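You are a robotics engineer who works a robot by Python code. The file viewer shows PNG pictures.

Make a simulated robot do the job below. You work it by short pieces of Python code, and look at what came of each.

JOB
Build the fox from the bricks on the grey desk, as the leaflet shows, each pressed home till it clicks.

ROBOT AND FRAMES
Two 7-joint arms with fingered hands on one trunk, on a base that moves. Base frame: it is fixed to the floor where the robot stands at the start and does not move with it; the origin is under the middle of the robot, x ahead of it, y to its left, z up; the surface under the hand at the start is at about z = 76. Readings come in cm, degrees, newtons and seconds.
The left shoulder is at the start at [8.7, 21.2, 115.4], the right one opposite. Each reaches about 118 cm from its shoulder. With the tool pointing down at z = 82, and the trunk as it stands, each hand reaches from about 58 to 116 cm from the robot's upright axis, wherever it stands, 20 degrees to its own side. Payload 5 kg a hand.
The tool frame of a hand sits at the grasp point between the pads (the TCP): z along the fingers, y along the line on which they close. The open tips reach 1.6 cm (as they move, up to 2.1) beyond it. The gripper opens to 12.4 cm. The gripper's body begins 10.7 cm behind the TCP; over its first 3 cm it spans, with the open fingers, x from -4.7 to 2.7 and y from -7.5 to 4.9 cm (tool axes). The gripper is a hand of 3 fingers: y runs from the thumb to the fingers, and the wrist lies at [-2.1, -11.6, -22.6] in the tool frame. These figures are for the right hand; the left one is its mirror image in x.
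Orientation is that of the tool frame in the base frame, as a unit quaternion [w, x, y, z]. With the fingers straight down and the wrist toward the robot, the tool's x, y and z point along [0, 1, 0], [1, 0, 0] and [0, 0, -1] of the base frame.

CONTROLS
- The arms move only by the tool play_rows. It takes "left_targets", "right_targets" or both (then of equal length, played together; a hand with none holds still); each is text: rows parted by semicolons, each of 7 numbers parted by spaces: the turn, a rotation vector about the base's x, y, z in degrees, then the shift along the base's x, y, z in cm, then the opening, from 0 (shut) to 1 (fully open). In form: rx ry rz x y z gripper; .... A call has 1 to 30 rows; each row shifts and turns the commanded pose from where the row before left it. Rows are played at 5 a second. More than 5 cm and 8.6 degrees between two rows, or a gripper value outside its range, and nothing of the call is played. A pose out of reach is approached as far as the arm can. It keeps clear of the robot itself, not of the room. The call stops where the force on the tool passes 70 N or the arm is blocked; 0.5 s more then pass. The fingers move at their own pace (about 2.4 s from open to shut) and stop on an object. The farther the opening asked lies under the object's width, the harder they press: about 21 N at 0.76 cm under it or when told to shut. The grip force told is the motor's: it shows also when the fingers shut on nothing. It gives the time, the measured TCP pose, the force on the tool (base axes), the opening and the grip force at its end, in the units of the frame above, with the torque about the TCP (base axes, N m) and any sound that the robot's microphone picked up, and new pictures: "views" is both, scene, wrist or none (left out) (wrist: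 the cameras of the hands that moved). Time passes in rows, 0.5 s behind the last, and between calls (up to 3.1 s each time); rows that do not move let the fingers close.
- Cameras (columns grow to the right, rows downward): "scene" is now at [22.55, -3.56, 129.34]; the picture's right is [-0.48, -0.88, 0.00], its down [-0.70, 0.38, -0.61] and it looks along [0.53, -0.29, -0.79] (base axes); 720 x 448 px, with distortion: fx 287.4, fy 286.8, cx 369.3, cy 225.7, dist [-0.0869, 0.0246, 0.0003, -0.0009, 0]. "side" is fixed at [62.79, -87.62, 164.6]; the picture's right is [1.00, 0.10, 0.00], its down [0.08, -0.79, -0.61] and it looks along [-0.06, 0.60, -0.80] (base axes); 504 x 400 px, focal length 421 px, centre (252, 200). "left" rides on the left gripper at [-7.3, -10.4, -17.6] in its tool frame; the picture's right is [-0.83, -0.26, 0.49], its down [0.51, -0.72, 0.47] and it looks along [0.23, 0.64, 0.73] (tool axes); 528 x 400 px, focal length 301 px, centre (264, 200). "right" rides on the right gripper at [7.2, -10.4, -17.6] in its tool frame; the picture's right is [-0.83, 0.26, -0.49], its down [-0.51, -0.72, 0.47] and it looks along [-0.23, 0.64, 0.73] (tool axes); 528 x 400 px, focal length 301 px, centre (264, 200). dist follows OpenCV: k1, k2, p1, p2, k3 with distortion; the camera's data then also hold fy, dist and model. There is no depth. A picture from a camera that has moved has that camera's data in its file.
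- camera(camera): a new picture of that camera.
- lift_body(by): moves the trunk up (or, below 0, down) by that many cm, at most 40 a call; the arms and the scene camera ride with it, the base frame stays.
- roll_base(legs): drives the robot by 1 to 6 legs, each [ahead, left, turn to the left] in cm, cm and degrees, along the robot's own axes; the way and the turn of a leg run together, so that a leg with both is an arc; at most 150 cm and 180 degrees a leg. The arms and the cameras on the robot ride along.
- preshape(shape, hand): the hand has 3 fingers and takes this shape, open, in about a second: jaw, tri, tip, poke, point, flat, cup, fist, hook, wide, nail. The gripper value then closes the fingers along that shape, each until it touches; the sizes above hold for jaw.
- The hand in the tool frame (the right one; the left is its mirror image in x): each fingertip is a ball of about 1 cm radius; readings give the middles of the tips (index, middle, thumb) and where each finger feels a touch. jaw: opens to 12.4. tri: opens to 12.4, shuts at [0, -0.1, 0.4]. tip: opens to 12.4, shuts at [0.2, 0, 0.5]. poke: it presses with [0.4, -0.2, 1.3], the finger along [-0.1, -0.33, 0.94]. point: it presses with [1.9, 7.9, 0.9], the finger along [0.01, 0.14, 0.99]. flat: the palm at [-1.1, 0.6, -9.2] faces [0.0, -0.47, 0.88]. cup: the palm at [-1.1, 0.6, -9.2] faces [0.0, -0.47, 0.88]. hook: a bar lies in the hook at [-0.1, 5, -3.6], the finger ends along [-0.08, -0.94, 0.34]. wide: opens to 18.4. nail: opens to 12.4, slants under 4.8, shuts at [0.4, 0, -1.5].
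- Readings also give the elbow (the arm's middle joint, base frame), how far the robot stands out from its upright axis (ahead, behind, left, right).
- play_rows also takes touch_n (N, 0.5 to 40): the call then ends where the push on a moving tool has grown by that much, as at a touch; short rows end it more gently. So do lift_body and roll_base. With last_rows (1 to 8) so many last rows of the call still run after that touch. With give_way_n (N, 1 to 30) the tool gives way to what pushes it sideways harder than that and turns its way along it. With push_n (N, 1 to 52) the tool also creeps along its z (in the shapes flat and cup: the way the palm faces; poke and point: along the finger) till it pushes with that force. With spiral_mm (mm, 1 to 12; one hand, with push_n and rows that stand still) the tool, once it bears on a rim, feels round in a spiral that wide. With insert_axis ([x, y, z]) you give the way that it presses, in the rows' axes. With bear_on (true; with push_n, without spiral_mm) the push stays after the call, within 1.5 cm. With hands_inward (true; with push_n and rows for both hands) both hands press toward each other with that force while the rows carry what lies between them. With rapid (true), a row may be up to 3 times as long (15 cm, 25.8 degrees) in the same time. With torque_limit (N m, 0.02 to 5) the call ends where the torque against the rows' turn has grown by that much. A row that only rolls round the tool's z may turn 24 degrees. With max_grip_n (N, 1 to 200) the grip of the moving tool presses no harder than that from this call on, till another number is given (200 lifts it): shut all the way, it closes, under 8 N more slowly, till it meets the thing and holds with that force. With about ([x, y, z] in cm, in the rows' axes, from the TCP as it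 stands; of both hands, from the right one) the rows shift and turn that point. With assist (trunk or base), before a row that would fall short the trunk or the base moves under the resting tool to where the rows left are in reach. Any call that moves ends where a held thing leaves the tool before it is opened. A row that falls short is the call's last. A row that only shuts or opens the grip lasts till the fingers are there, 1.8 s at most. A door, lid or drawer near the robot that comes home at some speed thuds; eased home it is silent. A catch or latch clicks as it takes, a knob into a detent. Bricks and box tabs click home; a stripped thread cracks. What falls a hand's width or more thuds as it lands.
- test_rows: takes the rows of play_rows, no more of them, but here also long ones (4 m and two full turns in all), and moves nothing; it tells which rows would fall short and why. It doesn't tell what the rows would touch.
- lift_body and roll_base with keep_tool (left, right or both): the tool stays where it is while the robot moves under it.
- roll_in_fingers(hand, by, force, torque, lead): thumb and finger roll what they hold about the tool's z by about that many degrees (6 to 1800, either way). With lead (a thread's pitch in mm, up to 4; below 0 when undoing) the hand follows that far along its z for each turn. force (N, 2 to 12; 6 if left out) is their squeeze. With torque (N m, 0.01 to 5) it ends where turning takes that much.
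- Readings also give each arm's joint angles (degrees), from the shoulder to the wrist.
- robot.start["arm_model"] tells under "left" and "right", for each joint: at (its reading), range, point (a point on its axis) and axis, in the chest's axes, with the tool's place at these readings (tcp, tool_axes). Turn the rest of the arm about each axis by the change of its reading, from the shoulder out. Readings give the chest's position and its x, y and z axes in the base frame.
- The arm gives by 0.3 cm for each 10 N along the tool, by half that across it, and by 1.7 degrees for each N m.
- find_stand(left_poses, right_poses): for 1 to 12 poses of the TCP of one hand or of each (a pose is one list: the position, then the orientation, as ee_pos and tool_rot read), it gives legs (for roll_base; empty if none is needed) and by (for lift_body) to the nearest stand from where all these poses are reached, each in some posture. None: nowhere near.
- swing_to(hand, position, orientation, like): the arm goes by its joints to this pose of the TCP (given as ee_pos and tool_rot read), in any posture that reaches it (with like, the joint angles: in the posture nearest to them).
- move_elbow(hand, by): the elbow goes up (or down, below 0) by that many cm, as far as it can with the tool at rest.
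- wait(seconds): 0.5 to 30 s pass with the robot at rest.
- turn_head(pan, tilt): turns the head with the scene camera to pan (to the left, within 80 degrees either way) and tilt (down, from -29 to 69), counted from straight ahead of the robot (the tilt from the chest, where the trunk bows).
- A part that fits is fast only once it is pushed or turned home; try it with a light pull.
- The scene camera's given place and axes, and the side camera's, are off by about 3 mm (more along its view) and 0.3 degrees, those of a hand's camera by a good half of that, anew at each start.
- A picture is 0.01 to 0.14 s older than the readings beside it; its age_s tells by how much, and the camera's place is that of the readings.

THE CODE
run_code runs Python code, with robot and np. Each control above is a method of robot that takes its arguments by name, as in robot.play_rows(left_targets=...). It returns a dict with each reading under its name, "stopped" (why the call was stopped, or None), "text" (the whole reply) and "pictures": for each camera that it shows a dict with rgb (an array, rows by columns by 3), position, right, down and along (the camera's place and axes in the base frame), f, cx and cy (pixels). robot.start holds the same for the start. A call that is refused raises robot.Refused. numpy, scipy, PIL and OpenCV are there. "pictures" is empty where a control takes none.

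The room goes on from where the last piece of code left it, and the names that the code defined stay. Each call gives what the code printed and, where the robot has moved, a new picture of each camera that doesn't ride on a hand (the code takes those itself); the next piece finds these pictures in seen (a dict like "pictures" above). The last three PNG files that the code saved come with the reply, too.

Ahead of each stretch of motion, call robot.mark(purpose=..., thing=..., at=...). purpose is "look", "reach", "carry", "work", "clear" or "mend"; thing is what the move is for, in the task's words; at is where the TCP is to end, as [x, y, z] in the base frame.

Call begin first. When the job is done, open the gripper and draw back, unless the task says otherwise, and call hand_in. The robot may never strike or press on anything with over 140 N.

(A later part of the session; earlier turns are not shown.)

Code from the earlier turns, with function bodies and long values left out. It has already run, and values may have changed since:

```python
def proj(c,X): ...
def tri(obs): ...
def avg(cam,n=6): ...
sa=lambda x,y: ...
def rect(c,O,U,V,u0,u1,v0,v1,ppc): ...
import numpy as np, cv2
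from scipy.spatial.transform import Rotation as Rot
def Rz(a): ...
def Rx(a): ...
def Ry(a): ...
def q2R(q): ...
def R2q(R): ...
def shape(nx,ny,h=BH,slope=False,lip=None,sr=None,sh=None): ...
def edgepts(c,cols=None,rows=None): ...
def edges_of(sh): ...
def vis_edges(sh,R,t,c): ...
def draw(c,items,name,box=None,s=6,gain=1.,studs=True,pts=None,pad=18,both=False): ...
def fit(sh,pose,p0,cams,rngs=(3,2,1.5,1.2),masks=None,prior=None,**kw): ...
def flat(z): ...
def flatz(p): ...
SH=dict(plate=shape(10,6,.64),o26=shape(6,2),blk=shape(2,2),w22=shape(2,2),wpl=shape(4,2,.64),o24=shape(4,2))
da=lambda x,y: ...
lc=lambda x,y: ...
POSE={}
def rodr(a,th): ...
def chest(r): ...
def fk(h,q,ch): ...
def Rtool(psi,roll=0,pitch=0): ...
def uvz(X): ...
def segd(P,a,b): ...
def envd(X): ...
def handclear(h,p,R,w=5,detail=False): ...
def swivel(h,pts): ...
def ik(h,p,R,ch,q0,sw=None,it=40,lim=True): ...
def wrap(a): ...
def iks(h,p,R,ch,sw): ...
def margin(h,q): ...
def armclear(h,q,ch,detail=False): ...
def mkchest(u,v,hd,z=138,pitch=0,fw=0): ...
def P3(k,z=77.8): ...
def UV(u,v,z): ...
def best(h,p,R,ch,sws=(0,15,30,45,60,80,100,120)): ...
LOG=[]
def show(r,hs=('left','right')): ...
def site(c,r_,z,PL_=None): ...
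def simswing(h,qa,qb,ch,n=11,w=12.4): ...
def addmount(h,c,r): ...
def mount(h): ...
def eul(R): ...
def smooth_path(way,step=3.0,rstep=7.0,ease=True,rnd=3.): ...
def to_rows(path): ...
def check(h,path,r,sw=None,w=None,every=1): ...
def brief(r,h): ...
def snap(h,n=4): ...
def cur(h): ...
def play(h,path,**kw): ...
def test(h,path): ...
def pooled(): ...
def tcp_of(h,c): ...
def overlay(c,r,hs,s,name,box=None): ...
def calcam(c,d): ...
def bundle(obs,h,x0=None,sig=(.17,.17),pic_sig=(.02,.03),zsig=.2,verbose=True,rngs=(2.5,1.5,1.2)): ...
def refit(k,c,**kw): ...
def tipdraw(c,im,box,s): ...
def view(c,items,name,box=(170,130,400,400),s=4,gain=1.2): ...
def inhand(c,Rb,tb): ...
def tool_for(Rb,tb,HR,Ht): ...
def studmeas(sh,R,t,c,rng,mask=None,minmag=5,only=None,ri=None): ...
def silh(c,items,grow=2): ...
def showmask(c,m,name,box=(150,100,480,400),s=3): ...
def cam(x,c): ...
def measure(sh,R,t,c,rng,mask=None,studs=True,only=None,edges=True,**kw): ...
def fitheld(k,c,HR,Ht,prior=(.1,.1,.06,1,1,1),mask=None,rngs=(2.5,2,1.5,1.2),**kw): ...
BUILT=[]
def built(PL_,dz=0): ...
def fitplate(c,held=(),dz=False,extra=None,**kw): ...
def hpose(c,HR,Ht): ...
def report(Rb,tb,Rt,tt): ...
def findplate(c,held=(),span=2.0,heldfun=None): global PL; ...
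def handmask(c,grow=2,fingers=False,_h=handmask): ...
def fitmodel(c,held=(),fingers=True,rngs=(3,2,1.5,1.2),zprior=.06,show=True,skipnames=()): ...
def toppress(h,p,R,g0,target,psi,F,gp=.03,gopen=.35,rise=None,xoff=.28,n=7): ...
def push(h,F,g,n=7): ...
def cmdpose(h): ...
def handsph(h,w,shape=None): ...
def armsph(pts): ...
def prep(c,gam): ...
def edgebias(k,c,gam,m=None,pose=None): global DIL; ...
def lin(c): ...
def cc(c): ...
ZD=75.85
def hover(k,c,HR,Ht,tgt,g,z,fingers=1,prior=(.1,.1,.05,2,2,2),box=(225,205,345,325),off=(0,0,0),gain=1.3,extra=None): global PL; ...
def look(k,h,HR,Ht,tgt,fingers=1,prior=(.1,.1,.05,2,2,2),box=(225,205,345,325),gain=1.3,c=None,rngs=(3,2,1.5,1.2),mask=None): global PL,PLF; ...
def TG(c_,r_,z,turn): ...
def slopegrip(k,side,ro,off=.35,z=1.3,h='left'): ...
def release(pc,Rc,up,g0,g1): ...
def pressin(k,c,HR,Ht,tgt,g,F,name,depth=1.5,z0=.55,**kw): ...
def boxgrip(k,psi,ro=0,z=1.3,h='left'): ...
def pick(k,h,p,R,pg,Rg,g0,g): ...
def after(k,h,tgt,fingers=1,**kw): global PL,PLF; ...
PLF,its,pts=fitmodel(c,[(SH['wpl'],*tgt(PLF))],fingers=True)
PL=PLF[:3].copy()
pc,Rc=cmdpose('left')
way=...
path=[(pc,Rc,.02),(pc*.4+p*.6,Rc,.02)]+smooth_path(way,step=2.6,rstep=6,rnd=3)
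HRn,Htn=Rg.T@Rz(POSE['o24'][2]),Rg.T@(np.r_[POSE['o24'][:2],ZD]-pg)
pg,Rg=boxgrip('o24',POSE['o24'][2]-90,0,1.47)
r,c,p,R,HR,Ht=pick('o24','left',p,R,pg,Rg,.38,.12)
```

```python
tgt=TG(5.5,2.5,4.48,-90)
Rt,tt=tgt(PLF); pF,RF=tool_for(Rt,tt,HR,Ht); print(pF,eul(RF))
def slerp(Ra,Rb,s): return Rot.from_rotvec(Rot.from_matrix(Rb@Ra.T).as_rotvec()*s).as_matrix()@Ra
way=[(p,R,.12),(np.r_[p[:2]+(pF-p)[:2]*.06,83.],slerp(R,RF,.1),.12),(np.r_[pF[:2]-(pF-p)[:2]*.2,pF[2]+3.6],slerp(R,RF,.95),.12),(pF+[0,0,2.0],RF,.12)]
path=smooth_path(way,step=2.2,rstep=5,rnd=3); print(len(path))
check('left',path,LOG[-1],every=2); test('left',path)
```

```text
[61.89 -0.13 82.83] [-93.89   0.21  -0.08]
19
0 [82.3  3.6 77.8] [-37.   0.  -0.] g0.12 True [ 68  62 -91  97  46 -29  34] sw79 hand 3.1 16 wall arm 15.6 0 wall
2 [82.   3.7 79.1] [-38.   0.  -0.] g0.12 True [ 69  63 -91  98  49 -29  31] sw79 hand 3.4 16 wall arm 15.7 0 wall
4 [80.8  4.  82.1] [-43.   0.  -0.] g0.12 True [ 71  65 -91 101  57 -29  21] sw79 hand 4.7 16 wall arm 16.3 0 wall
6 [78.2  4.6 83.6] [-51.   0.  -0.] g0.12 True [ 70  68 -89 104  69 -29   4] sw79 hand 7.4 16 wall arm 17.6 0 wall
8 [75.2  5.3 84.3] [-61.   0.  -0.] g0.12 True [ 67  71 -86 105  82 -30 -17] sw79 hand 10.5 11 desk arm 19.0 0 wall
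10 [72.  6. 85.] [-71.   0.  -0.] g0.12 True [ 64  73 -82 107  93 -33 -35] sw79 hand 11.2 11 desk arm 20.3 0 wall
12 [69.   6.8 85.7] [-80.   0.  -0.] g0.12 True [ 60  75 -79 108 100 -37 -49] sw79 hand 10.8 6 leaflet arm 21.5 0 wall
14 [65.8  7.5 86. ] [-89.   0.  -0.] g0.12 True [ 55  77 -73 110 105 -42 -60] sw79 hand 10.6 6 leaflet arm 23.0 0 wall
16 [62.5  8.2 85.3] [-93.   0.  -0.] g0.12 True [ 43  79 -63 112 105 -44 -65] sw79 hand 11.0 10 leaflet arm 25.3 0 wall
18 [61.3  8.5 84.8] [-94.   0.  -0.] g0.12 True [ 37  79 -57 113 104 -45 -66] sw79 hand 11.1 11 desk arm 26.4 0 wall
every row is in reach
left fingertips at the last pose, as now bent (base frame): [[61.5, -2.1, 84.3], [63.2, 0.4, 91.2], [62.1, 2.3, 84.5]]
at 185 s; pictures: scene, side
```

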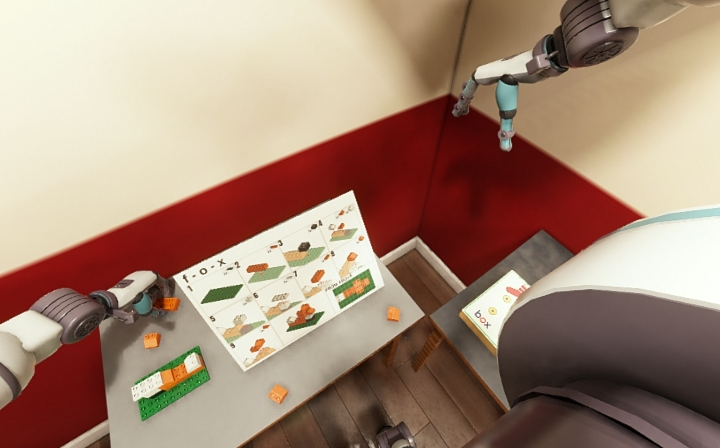

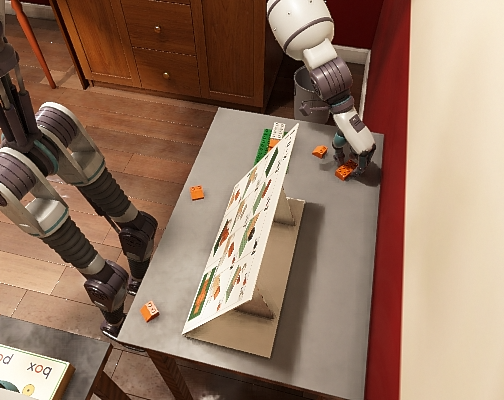

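```python
robot.mark(purpose='carry',thing='orange 2x4 brick',at=pF.round(1).tolist())
r=play('left',path)
c,HR,Ht=look('o24','left',HR,Ht,tgt,box=(225,200,350,330),gain=1.1,prior=(.15,.15,.08,4,4,4),rngs=(4,3,2,1.5,1.2)); print(Ht)
```

```text
t 189.4 stopped None | p [61.96 -0.08 84.82] eul [-94.01   0.24  -0.22] F [-0.6, -0.2, -0.8] T [-0.02, 0.01, 0.01] w 2.72 gf 20.9
   q [ 73.1  80.4 -97.5 112.6 111.1 -37.9 -70.1] sw 71 tips [[-0.26, 2.11, 0.5], [1.35, -0.29, -7.02], [-0.2, -2.49, 0.34]] hand 11.1 11 desk arm 26.2 0 wall
   >> left_touch: [[-0.33, 1.51, 0.45], -, [-0.17, -1.68, 0.27]]
   >> left joints allow a turn about the tool's z of: [160.0, -20.0]
held o24 moved by [-0.101, -0.009, -0.029, -0.058, 1.502, 1.842] 154 0.1 sd [0.01 0.02 0.04 0.29 0.29 0.21]
model [61.41 -1.84 82.94 75.84] [(0, 547), (1, 3), (2, 2), (3, 58), (5, 3), (6, 79)] med 0.18 sd [0.   0.01 0.03 0.01]
brick off target (along fox, across, up): [0.135, 0.16, 1.863] turn [1.42, 0.24, 1.73]
[-0.36 -0.06  1.94]
at 189 s; pictures: scene, side, a.png
```

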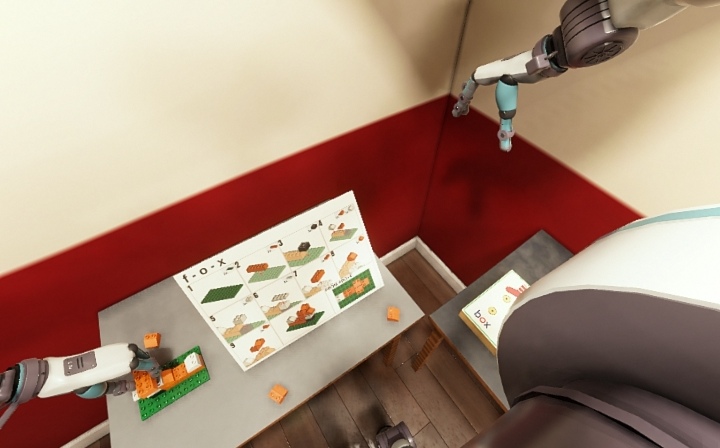

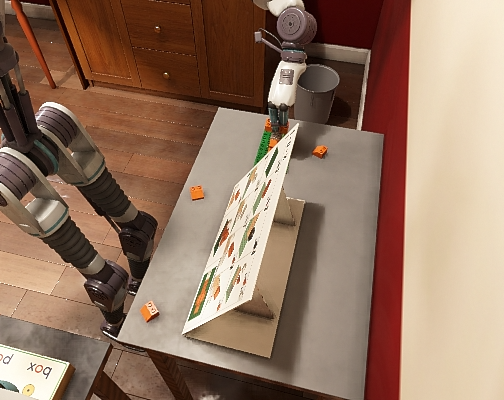

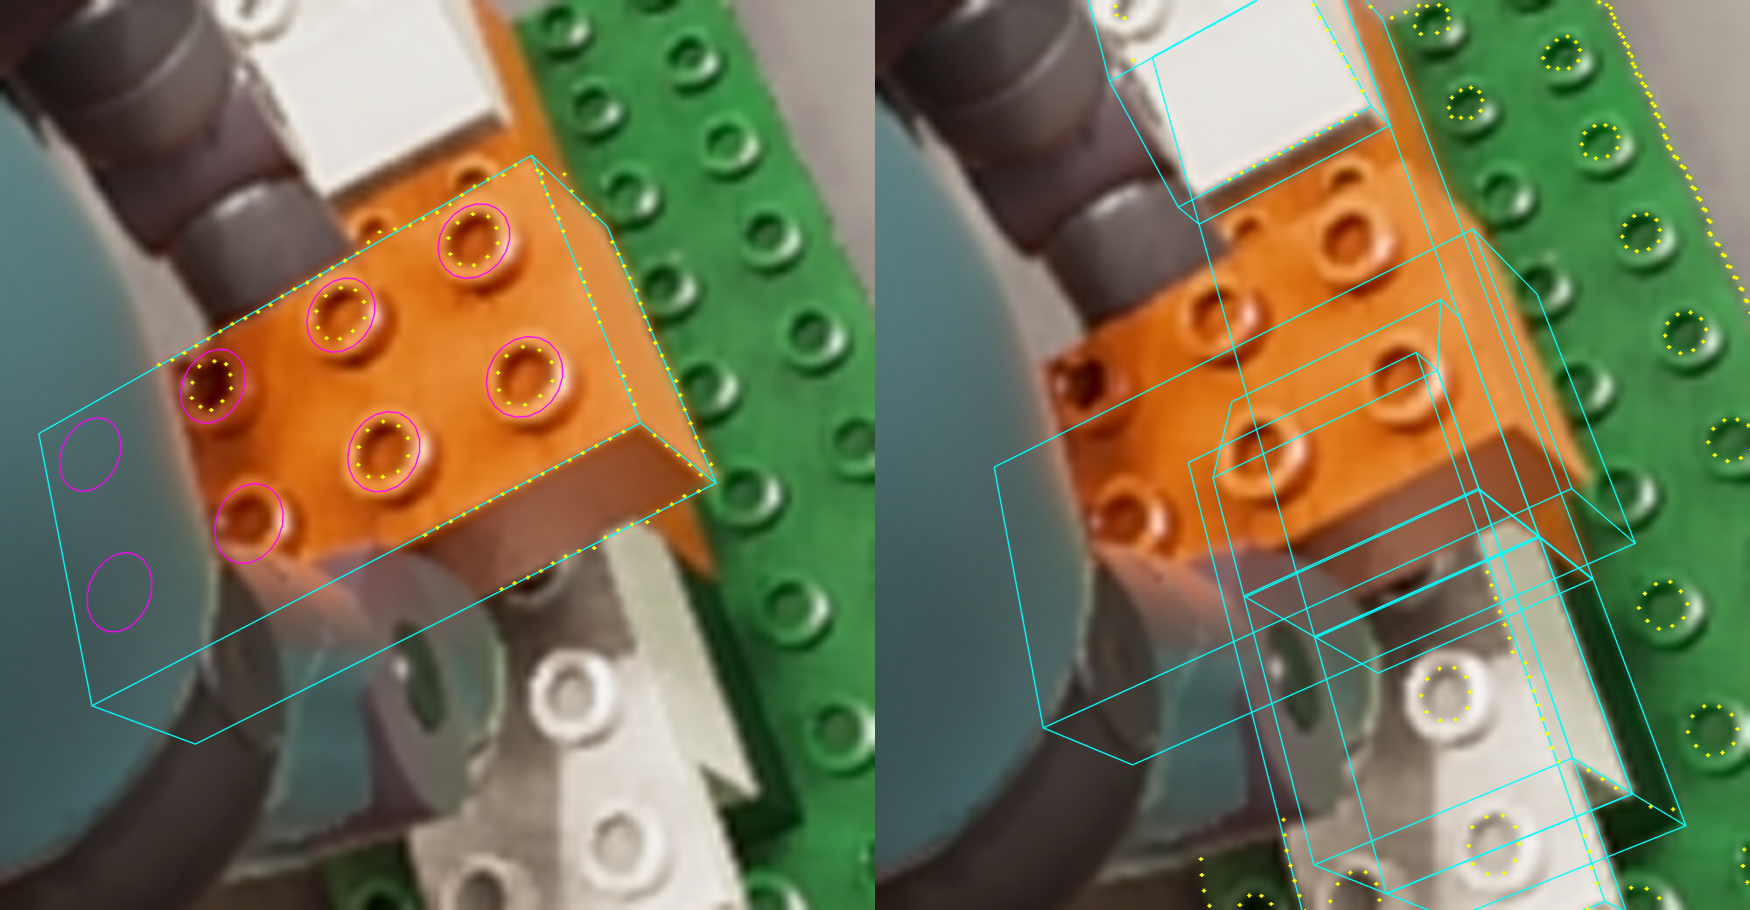

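```python
c,HR,Ht=hover('o24',c,HR,Ht,tgt,.12,.72,box=(235,200,355,345),gain=1.1); print(Ht)
```

```text
t 190.2 stopped None | p [62.06 -0.26 83.63] eul [-95.73   1.37   0.07] F [0.2, -0.1, 0.2] T [0.03, 0.02, 0.02] w 2.72 gf 20.6
   q [ 72.3  79.6 -97.6 112.  110.4 -37.  -71.8] sw 71 tips [[-0.26, 2.11, 0.5], [1.35, -0.29, -7.02], [-0.2, -2.49, 0.34]] hand 9.9 11 desk arm 26.1 0 wall
   >> left_touch: [[-0.29, 1.52, 0.53], -, [-0.21, -1.71, 0.28]]
   >> left joints allow a turn about the tool's z of: [160.0, -20.0]
held o24 moved by [0.0, 0.001, 0.001, -0.076, 0.004, 0.103] 154 0.11 sd [0.01 0.02 0.03 0.27 0.28 0.21]
model [61.46 -1.75 82.88 75.91] [(0, 566), (1, 17), (2, 3), (3, 59), (5, 3), (6, 82)] med 0.17 sd [0.   0.   0.03 0.01]
brick off target (along fox, across, up): [0.044, -0.043, 0.778] turn [0.29, -0.14, 0.37]
[-0.36 -0.06  1.94]
at 190 s; pictures: scene, side, a.png
```

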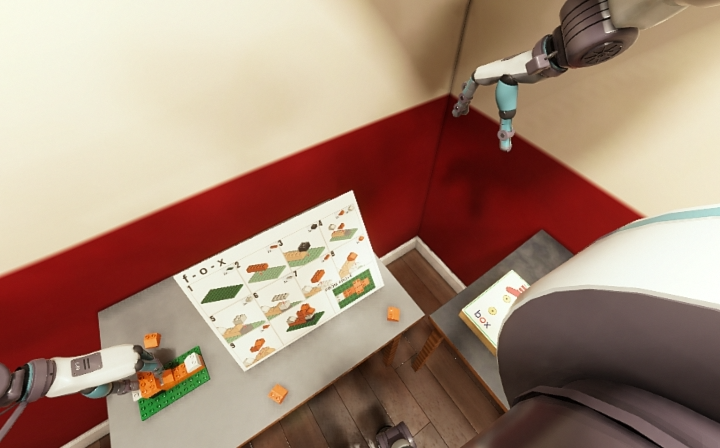

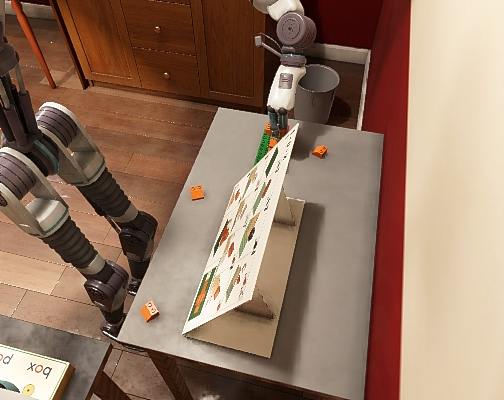

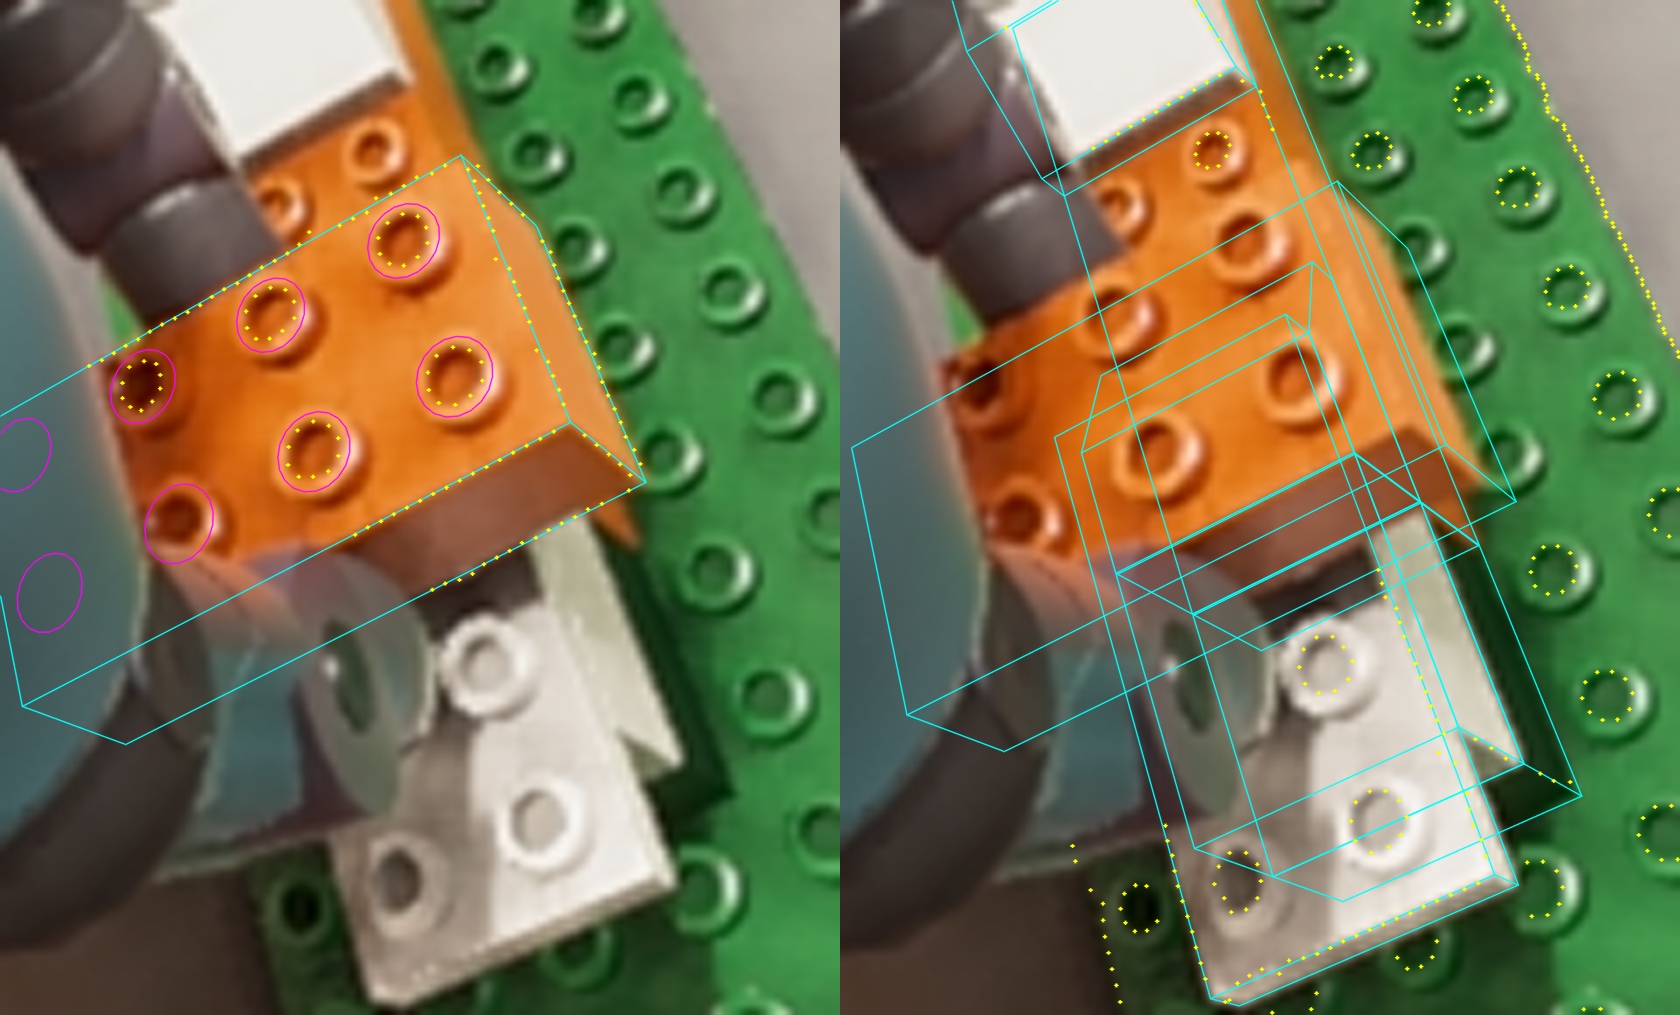

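```python
def heldmask(c,k,HR,Ht,grow=2):
    Rb,tb=hpose(c,HR,Ht); S=SH[k]; V=np.vstack([np.array(f) for f in S['F']]+[S['st']+[0,0,.4]])
    u=proj(cc(c),V@Rb.T+tb); m=np.zeros(c['rgb'].shape[:2],np.uint8); cv2.fillConvexPoly(m,cv2.convexHull(np.round(u).astype(np.int32)),1)
    return cv2.dilate(m,np.ones((2*grow+1,2*grow+1),np.uint8))
def local(c,k,HR,Ht,base,fingers=1):
    b=[x for x in BUILT if x[0]==base][0]; Rb,tb=TG(*b[1:])(PLF)
    m=np.maximum(handmask(c,fingers=fingers).astype(np.uint8),heldmask(c,k,HR,Ht))
    pp,inf=fit(SH[base],flat(tb[2]),np.r_[tb[:2],PLF[2]+b[4]],[cc(c)],rngs=(2,1.5,1.2),masks=[m])
    d=Rz(PLF[2]).T@np.r_[pp[:2]-tb[:2],0]; print(base,'local offset along,across',d[:2].round(3),'yaw',round(pp[2]-PLF[2]-b[4],2),inf['n'],inf['med'],inf['sd']); return pp,tb
pp,tb=local(c,'o24',HR,Ht,'wpl')
```

```text
Traceback (most recent call last):
  File "code100", line 10, in <module>
    pp,tb=local(c,'o24',HR,Ht,'wpl')
          ~~~~~^^^^^^^^^^^^^^^^^^^^^
  File "code100", line 7, in local
    m=np.maximum(handmask(c,fingers=fingers).astype(np.uint8),heldmask(c,k,HR,Ht))
                                                              ~~~~~~~~^^^^^^^^^^^
  File "code100", line 2, in heldmask
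    Rb,tb=hpose(c,HR,Ht); S=SH[k]; V=np.vstack([np.array(f) for f in S['F']]+[S['st']+[0,0,.4]])
                                                ~~~~~~~~^^^
ValueError: setting an array element with a sequence. The requested array has an inhomogeneous shape after 1 dimensions. The detected shape was (2,) + inhomogeneous part.
at 190 s; pictures: none, as the robot has not moved
```

```python
print(SH['o24']['F'][0])
def heldmask(c,k,HR,Ht,grow=2):
    Rb,tb=hpose(c,HR,Ht); S=SH[k]; V=np.vstack([np.array(f[0]) if np.ndim(f[0])==2 else np.array(f[1]) for f in S['F']]+[S['st']+[0,0,.4]])
    u=proj(cc(c),V@Rb.T+tb); m=np.zeros(c['rgb'].shape[:2],np.uint8); cv2.fillConvexPoly(m,cv2.convexHull(np.round(u).astype(np.int32)),1)
    return cv2.dilate(m,np.ones((2*grow+1,2*grow+1),np.uint8))
pp,tb=local(c,'o24',HR,Ht,'wpl')
```

```text
(array([[-3.19, -1.59,  0.  ],
       [ 3.19, -1.59,  0.  ],
       [ 3.19, -1.59,  1.92],
       [-3.19, -1.59,  1.92]]), array([ 0., -1.,  0.]))
wpl local offset along,across [ 0.01 -0.01] yaw 0.02 122 0.1 [0.01 0.   0.25]
at 190 s; pictures: none, as the robot has not moved
```

```python
r,path=pressin('o24',c,HR,Ht,tgt,.12,22,'orange 2x4 brick',depth=.95,max_grip_n=200)
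c=after('o24','left',tgt,box=(235,200,355,345),gain=1.1)
```

```text
shift [-0.05 -0.04 -0.78]
t 192.8 stopped stopped in row 9 (left hand): the force on the tool changed by as much as was asked; the commanded pose now lies on the row's line, as far along as the tool got | p [62.01 -0.2  82.96] eul [-96.07   2.28   0.35] F [0.1, -0.9, 3.0] T [-0.02, 0.03, 0.02] w 2.71 gf 21.2
   q [ 71.4  79.3 -97.3 111.8 109.7 -36.4 -72.3] sw 70 tips [[-0.22, 2.12, 0.47], [1.35, -0.29, -7.02], [-0.02, -2.54, 0.35]] hand 9.2 11 desk arm 26.3 0 wall
   >> left_touch: [[-0.25, 1.54, 0.51], -, [-0.1, -1.75, 0.28]]
   >> left joints allow a turn about the tool's z of: [160.0, -20.0]
   >> stopped in row 9 (left hand): the force on the tool changed by as much as was asked; the commanded pose now lies on the row's line, as far along as the tool got
held o24 moved by [0.025, -0.008, 0.064, 0.856, 0.266, -0.263] 150 0.1 sd [0.02 0.04 0.06 0.37 0.3  0.22]
model [61.41 -1.63 82.67 75.93] [(0, 567), (1, 19), (2, 3), (3, 50), (5, 4), (6, 70)] med 0.18 sd [0.   0.   0.03 0.01]
brick off target (along fox, across, up): [0.01, -0.019, 0.184] turn [0.27, -0.86, -0.26]
at 193 s; pictures: scene, side, a.png
```

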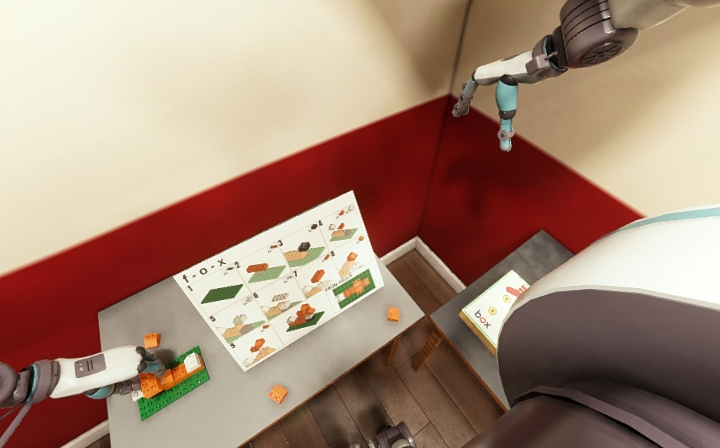

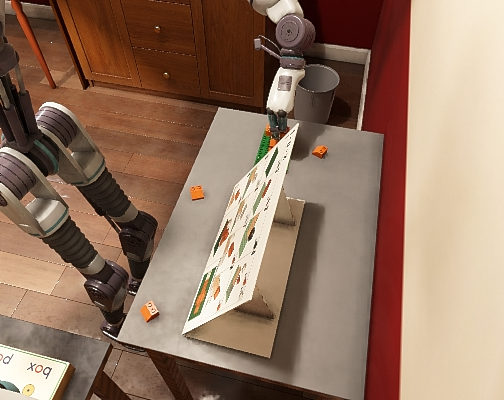

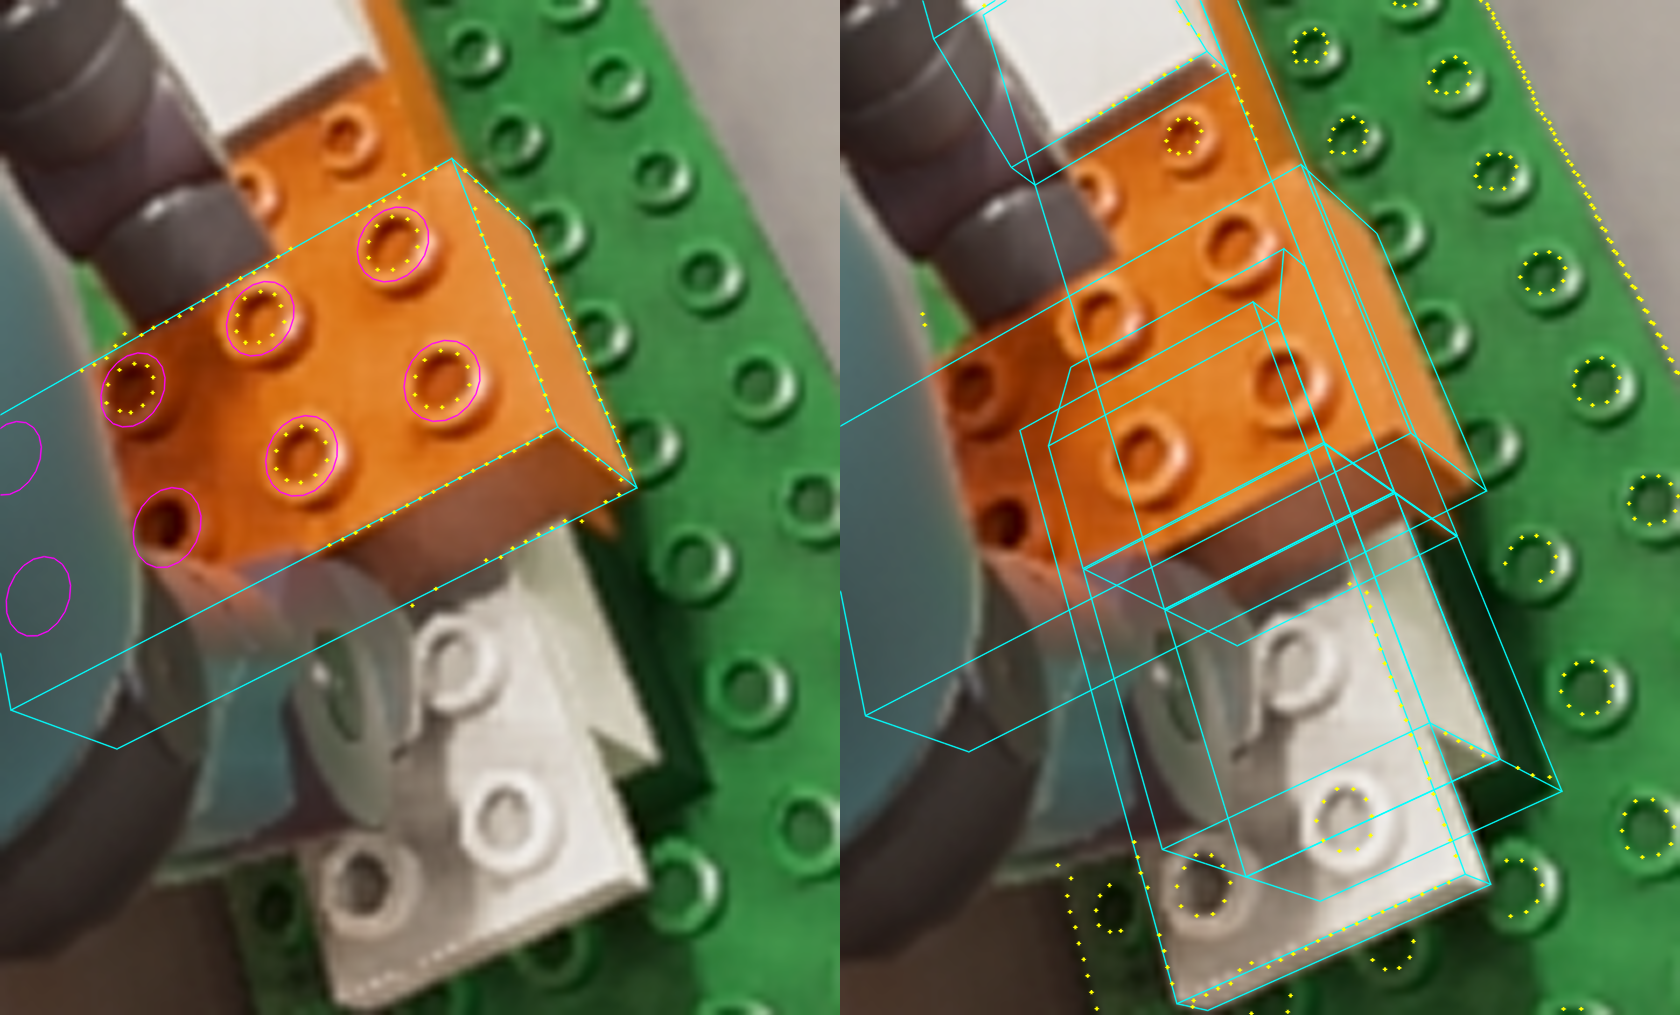

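```python
r=push('left',27,.12,n=7)
c=after('o24','left',tgt,box=(235,200,355,345),gain=1.1)
```

```text
t 194.3 stopped None | p [61.94 -0.3  83.06] eul [-95.84   2.14   0.8 ] F [-1.2, 1.7, 24.0] T [0.53, -0.04, 0.06] w 2.73 gf 20.8
   q [ 71.2  79.1 -97.2 111.7 109.  -36.3 -71.5] sw 70 tips [[-0.22, 2.12, 0.47], [1.35, -0.29, -7.02], [-0.02, -2.54, 0.35]] hand 9.2 11 desk arm 26.4 0 wall
   >> left_mean force: [-1.06, 2.27, 22.47]
   >> left_touch: [[-0.24, 1.27, 0.48], -, [0.05, -2.17, 0.81]]
   >> right_mean force: [-0.1, 0.15, -0.16]
   >> left joints allow a turn about the tool's z of: [160.0, -20.0]
held o24 moved by [0.029, -0.042, 0.001, 1.076, 0.002, -0.236] 148 0.07 sd [0.01 0.03 0.05 0.31 0.29 0.23]
model [61.53 -1.62 82.64 75.91] [(0, 563), (1, 19), (2, 1), (3, 52), (5, 4), (6, 68)] med 0.18 sd [0.   0.   0.03 0.01]
brick off target (along fox, across, up): [-0.019, -0.029, 0.121] turn [0.0, -1.08, -0.24]
at 194 s; pictures: scene, side, a.png
```

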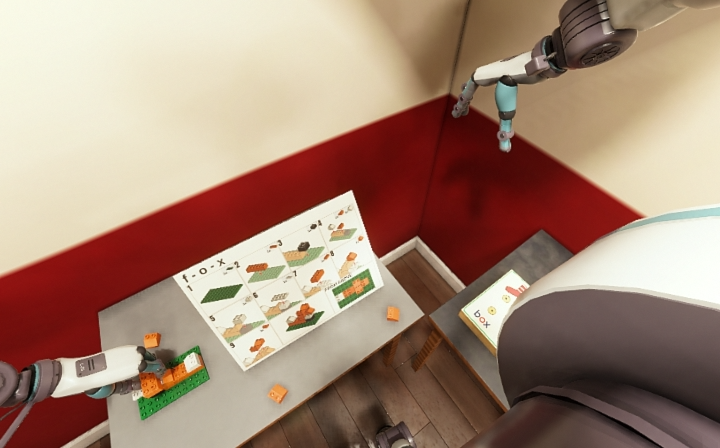

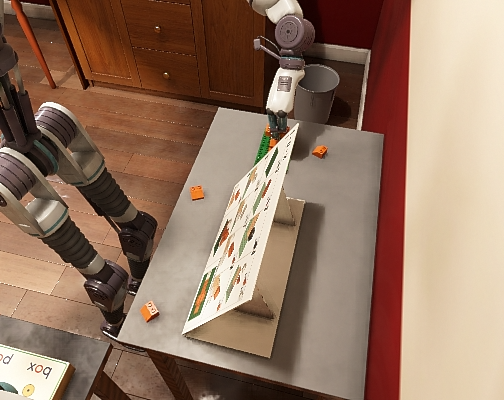

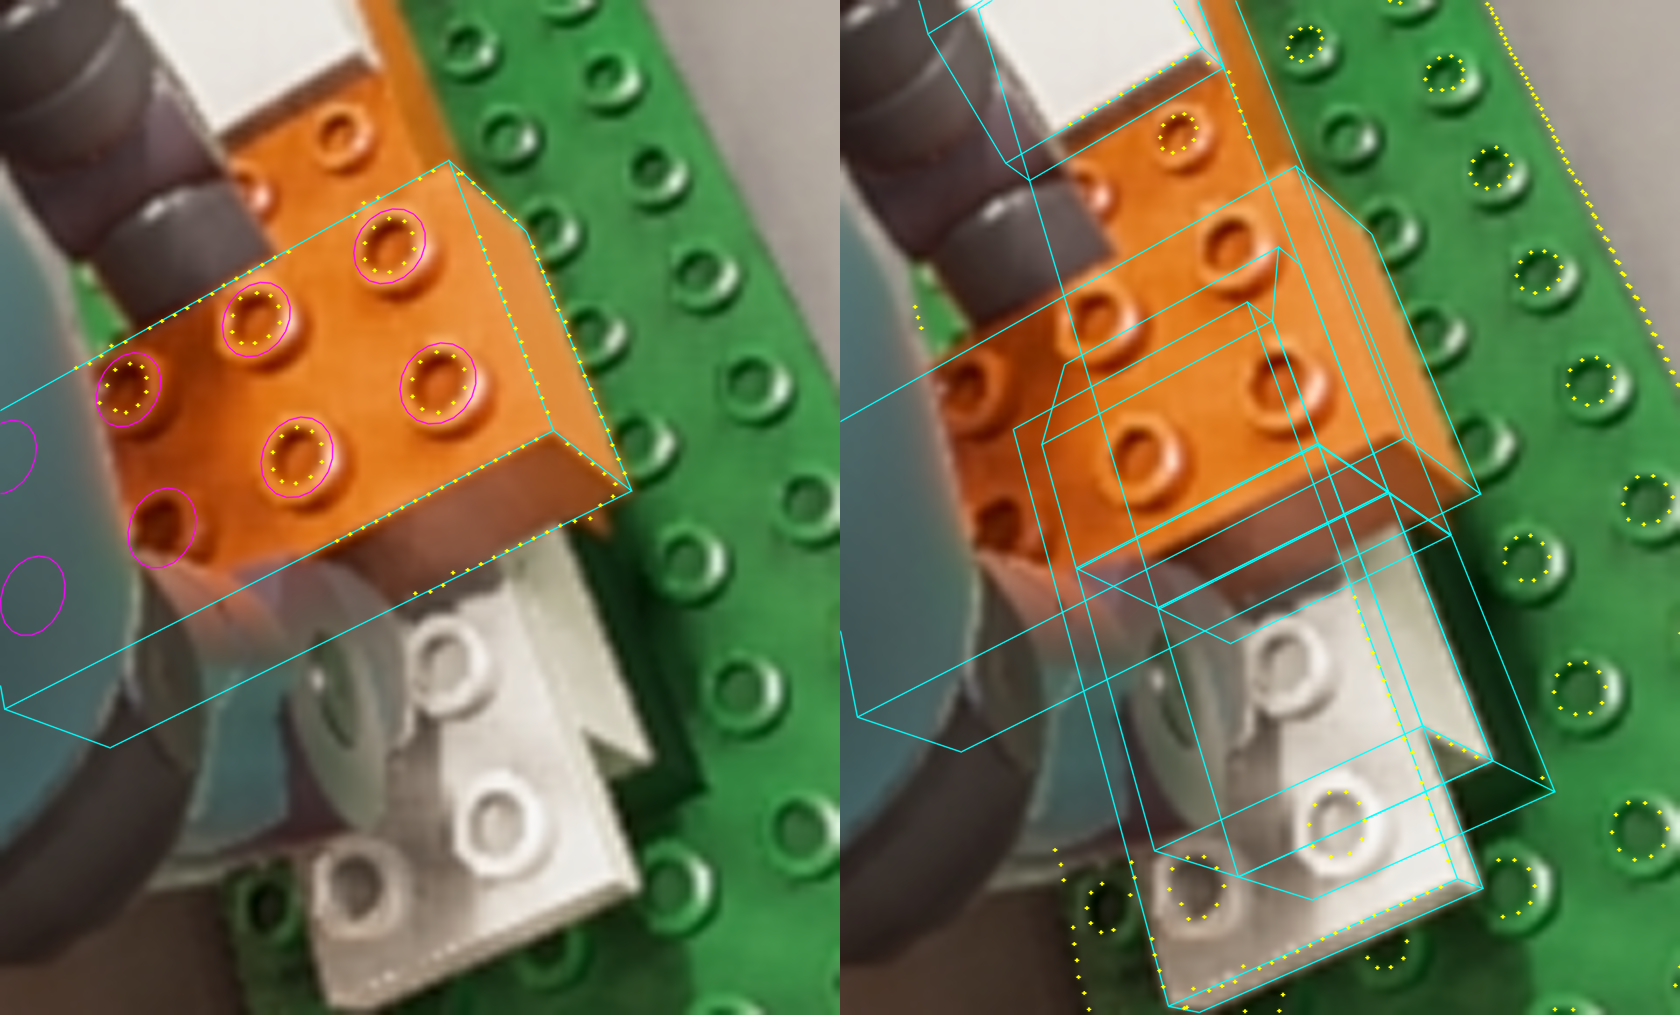

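```python
pc,Rc=cmdpose('left'); p,R=cur('left')
psi=PL[2]-180; Rp=Rtool(psi,0)
top=site(5.5,2.5,PLF[3]+.64+4.48+1.92+.36+.12,PLF); pt=top+[0,0,1.55]+.15*Rp[:,0]; print(p,pc,pt)
robot.mark(purpose='work',thing='orange 2x4 brick',at=(pt-[0,0,.3]).round(1).tolist())
p1=p+[0,0,.12]
path=[(pc,R,.12),(pc*.45+p1*.55,R,.12),(p1,R,.12),(p1,R,.34)]+smooth_path([(p1,R,.34),(np.r_[p1[:2],pt[2]+.5],R,.35),(pt+[0,0,.6],Rp,.25)],step=1.1,rstep=3,rnd=.6)[1:]+[(pt+[0,0,.6],Rp,.02),(pt+[0,0,.25],Rp,.02)]
print(len(path)); r=play('left',path)
c=snap('left'); p,R=tcp_of('left',c)
PLF,its,pts=fitmodel(c,[(SH['o24'],*tgt(PLF))],fingers=True); PL=PLF[:3].copy()
tips=np.array(c['read']['left_fingertips'])@R.T+p
print(((tips-site(5.5,2.5,PLF[3]+.64+4.48+2.4,PLF))@Rz(PL[2])))
Rt,tt=tgt(PLF); view(c,[(SH['o24'],Rt,tt+[0,0,.12])],'a.png',box=(225,195,355,345),s=6,gain=1.)
```

```text
[61.93 -0.19 82.99] [61.93 -0.19 81.99] [61.89 -0.05 84.98]
10
t 198.8 stopped None | p [61.84 -0.08 85.22] eul [-97.45  -0.29  -0.82] F [0.3, -0.8, 0.1] T [0.0, -0.02, -0.03] w 0.52 gf 0.0
   q [ 71.5  79.9 -94.9 111.7 113.5 -41.3 -74.2] sw 72 tips [[-0.34, 1.14, 0.5], [1.32, -0.38, -5.72], [0.03, -1.13, 0.33]] hand 11.5 10 leaflet arm 25.3 0 wall
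   >> left joints allow a turn about the tool's z of: [150.0, -30.0]
model [61.57 -1.6  82.81 75.94] [(0, 556), (1, 19), (2, 2), (3, 47), (5, 3), (6, 84)] med 0.18 sd [0.   0.01 0.03 0.01]
[[-1.15  0.31  1.33]
 [ 0.44 -1.38  7.52]
 [ 1.12 -0.07  1.47]]
at 199 s; pictures: scene, side, a.png
```

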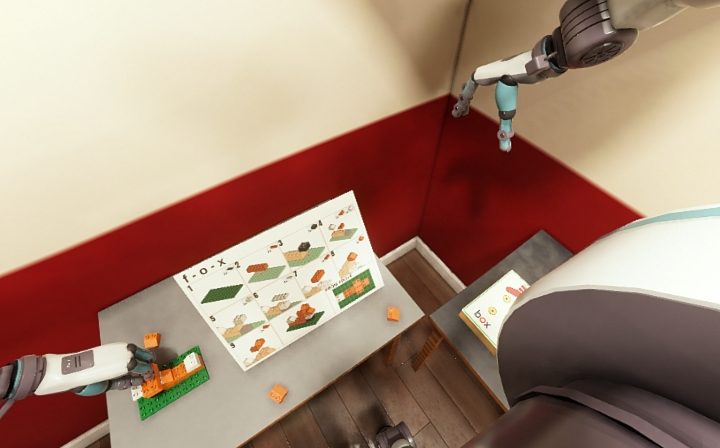

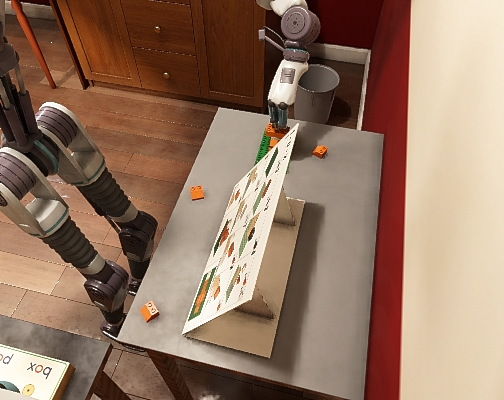

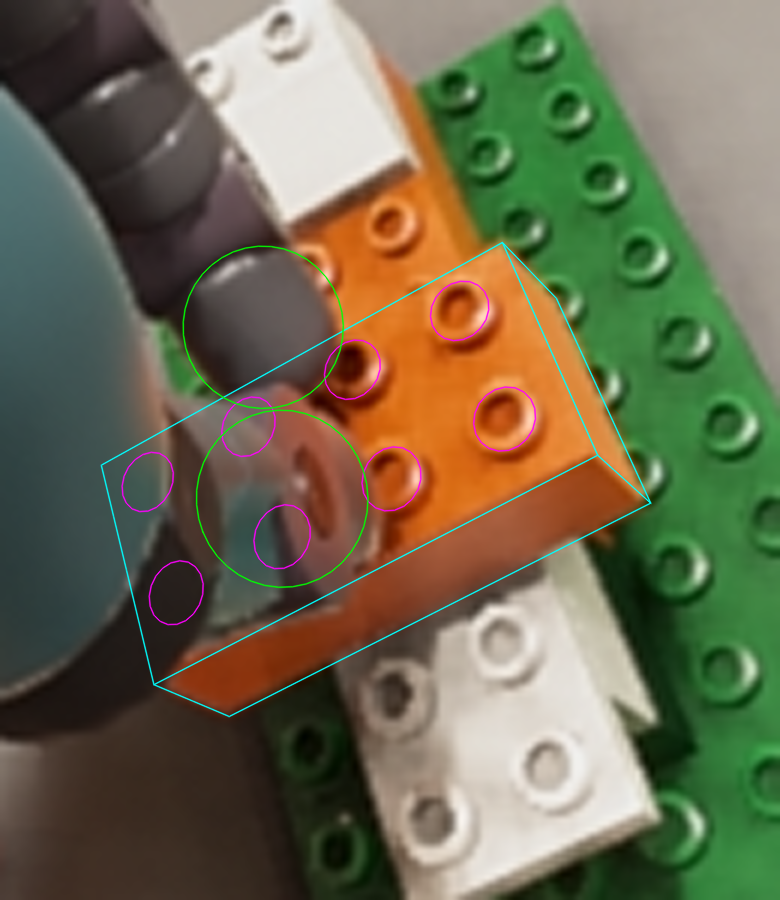

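```python
d=Rz(PL[2])@np.array([.0,-.1,-.12])
rows=['0 0 0 %.3f %.3f %.3f 0.02'%tuple(d)]+['0 0 0 0 0 0 0.02']*7
r=robot.play_rows(left_targets='; '.join(rows),push_n=32); brief(r,'left')
c=after('o24','left',tgt,fingers=True,box=(235,200,355,345),gain=1.1)
```

```text
t 201.0 stopped None | p [61.93 -0.22 84.74] eul [-97.34  -0.17  -0.93] F [-2.3, 2.3, 31.8] T [0.0, 0.12, 0.06] w 0.09 gf 0.0
   q [ 70.7  79.3 -94.5 110.7 113.9 -40.9 -74.9] sw 72 tips [[-0.29, 1.02, 0.46], [1.32, -0.38, -5.72], [-0.01, -1.19, 0.44]] hand 11.0 11 desk arm 25.2 0 wall
   >> left_mean force: [-1.96, 3.07, 27.97]
   >> left_touch: [[-0.59, 1.14, 1.6], -, [0.21, -1.2, 1.29]]
   >> right_mean force: [0.26, 0.03, -0.04]
   >> left joints allow a turn about the tool's z of: [150.0, -30.0]
   >> heard: click
held o24 moved by [0.022, 0.002, -0.149, -0.18, 0.408, -0.256] 150 0.09 sd [0.01 0.02 0.05 0.29 0.32 0.18]
model [61.57 -1.61 82.84 75.95] [(0, 570), (1, 19), (2, 2), (3, 47), (5, 3), (6, 82)] med 0.17 sd [0.   0.   0.03 0.01]
brick off target (along fox, across, up): [-0.001, -0.014, -0.029] turn [0.41, 0.18, -0.26]
at 201 s; pictures: scene, side, a.png
```

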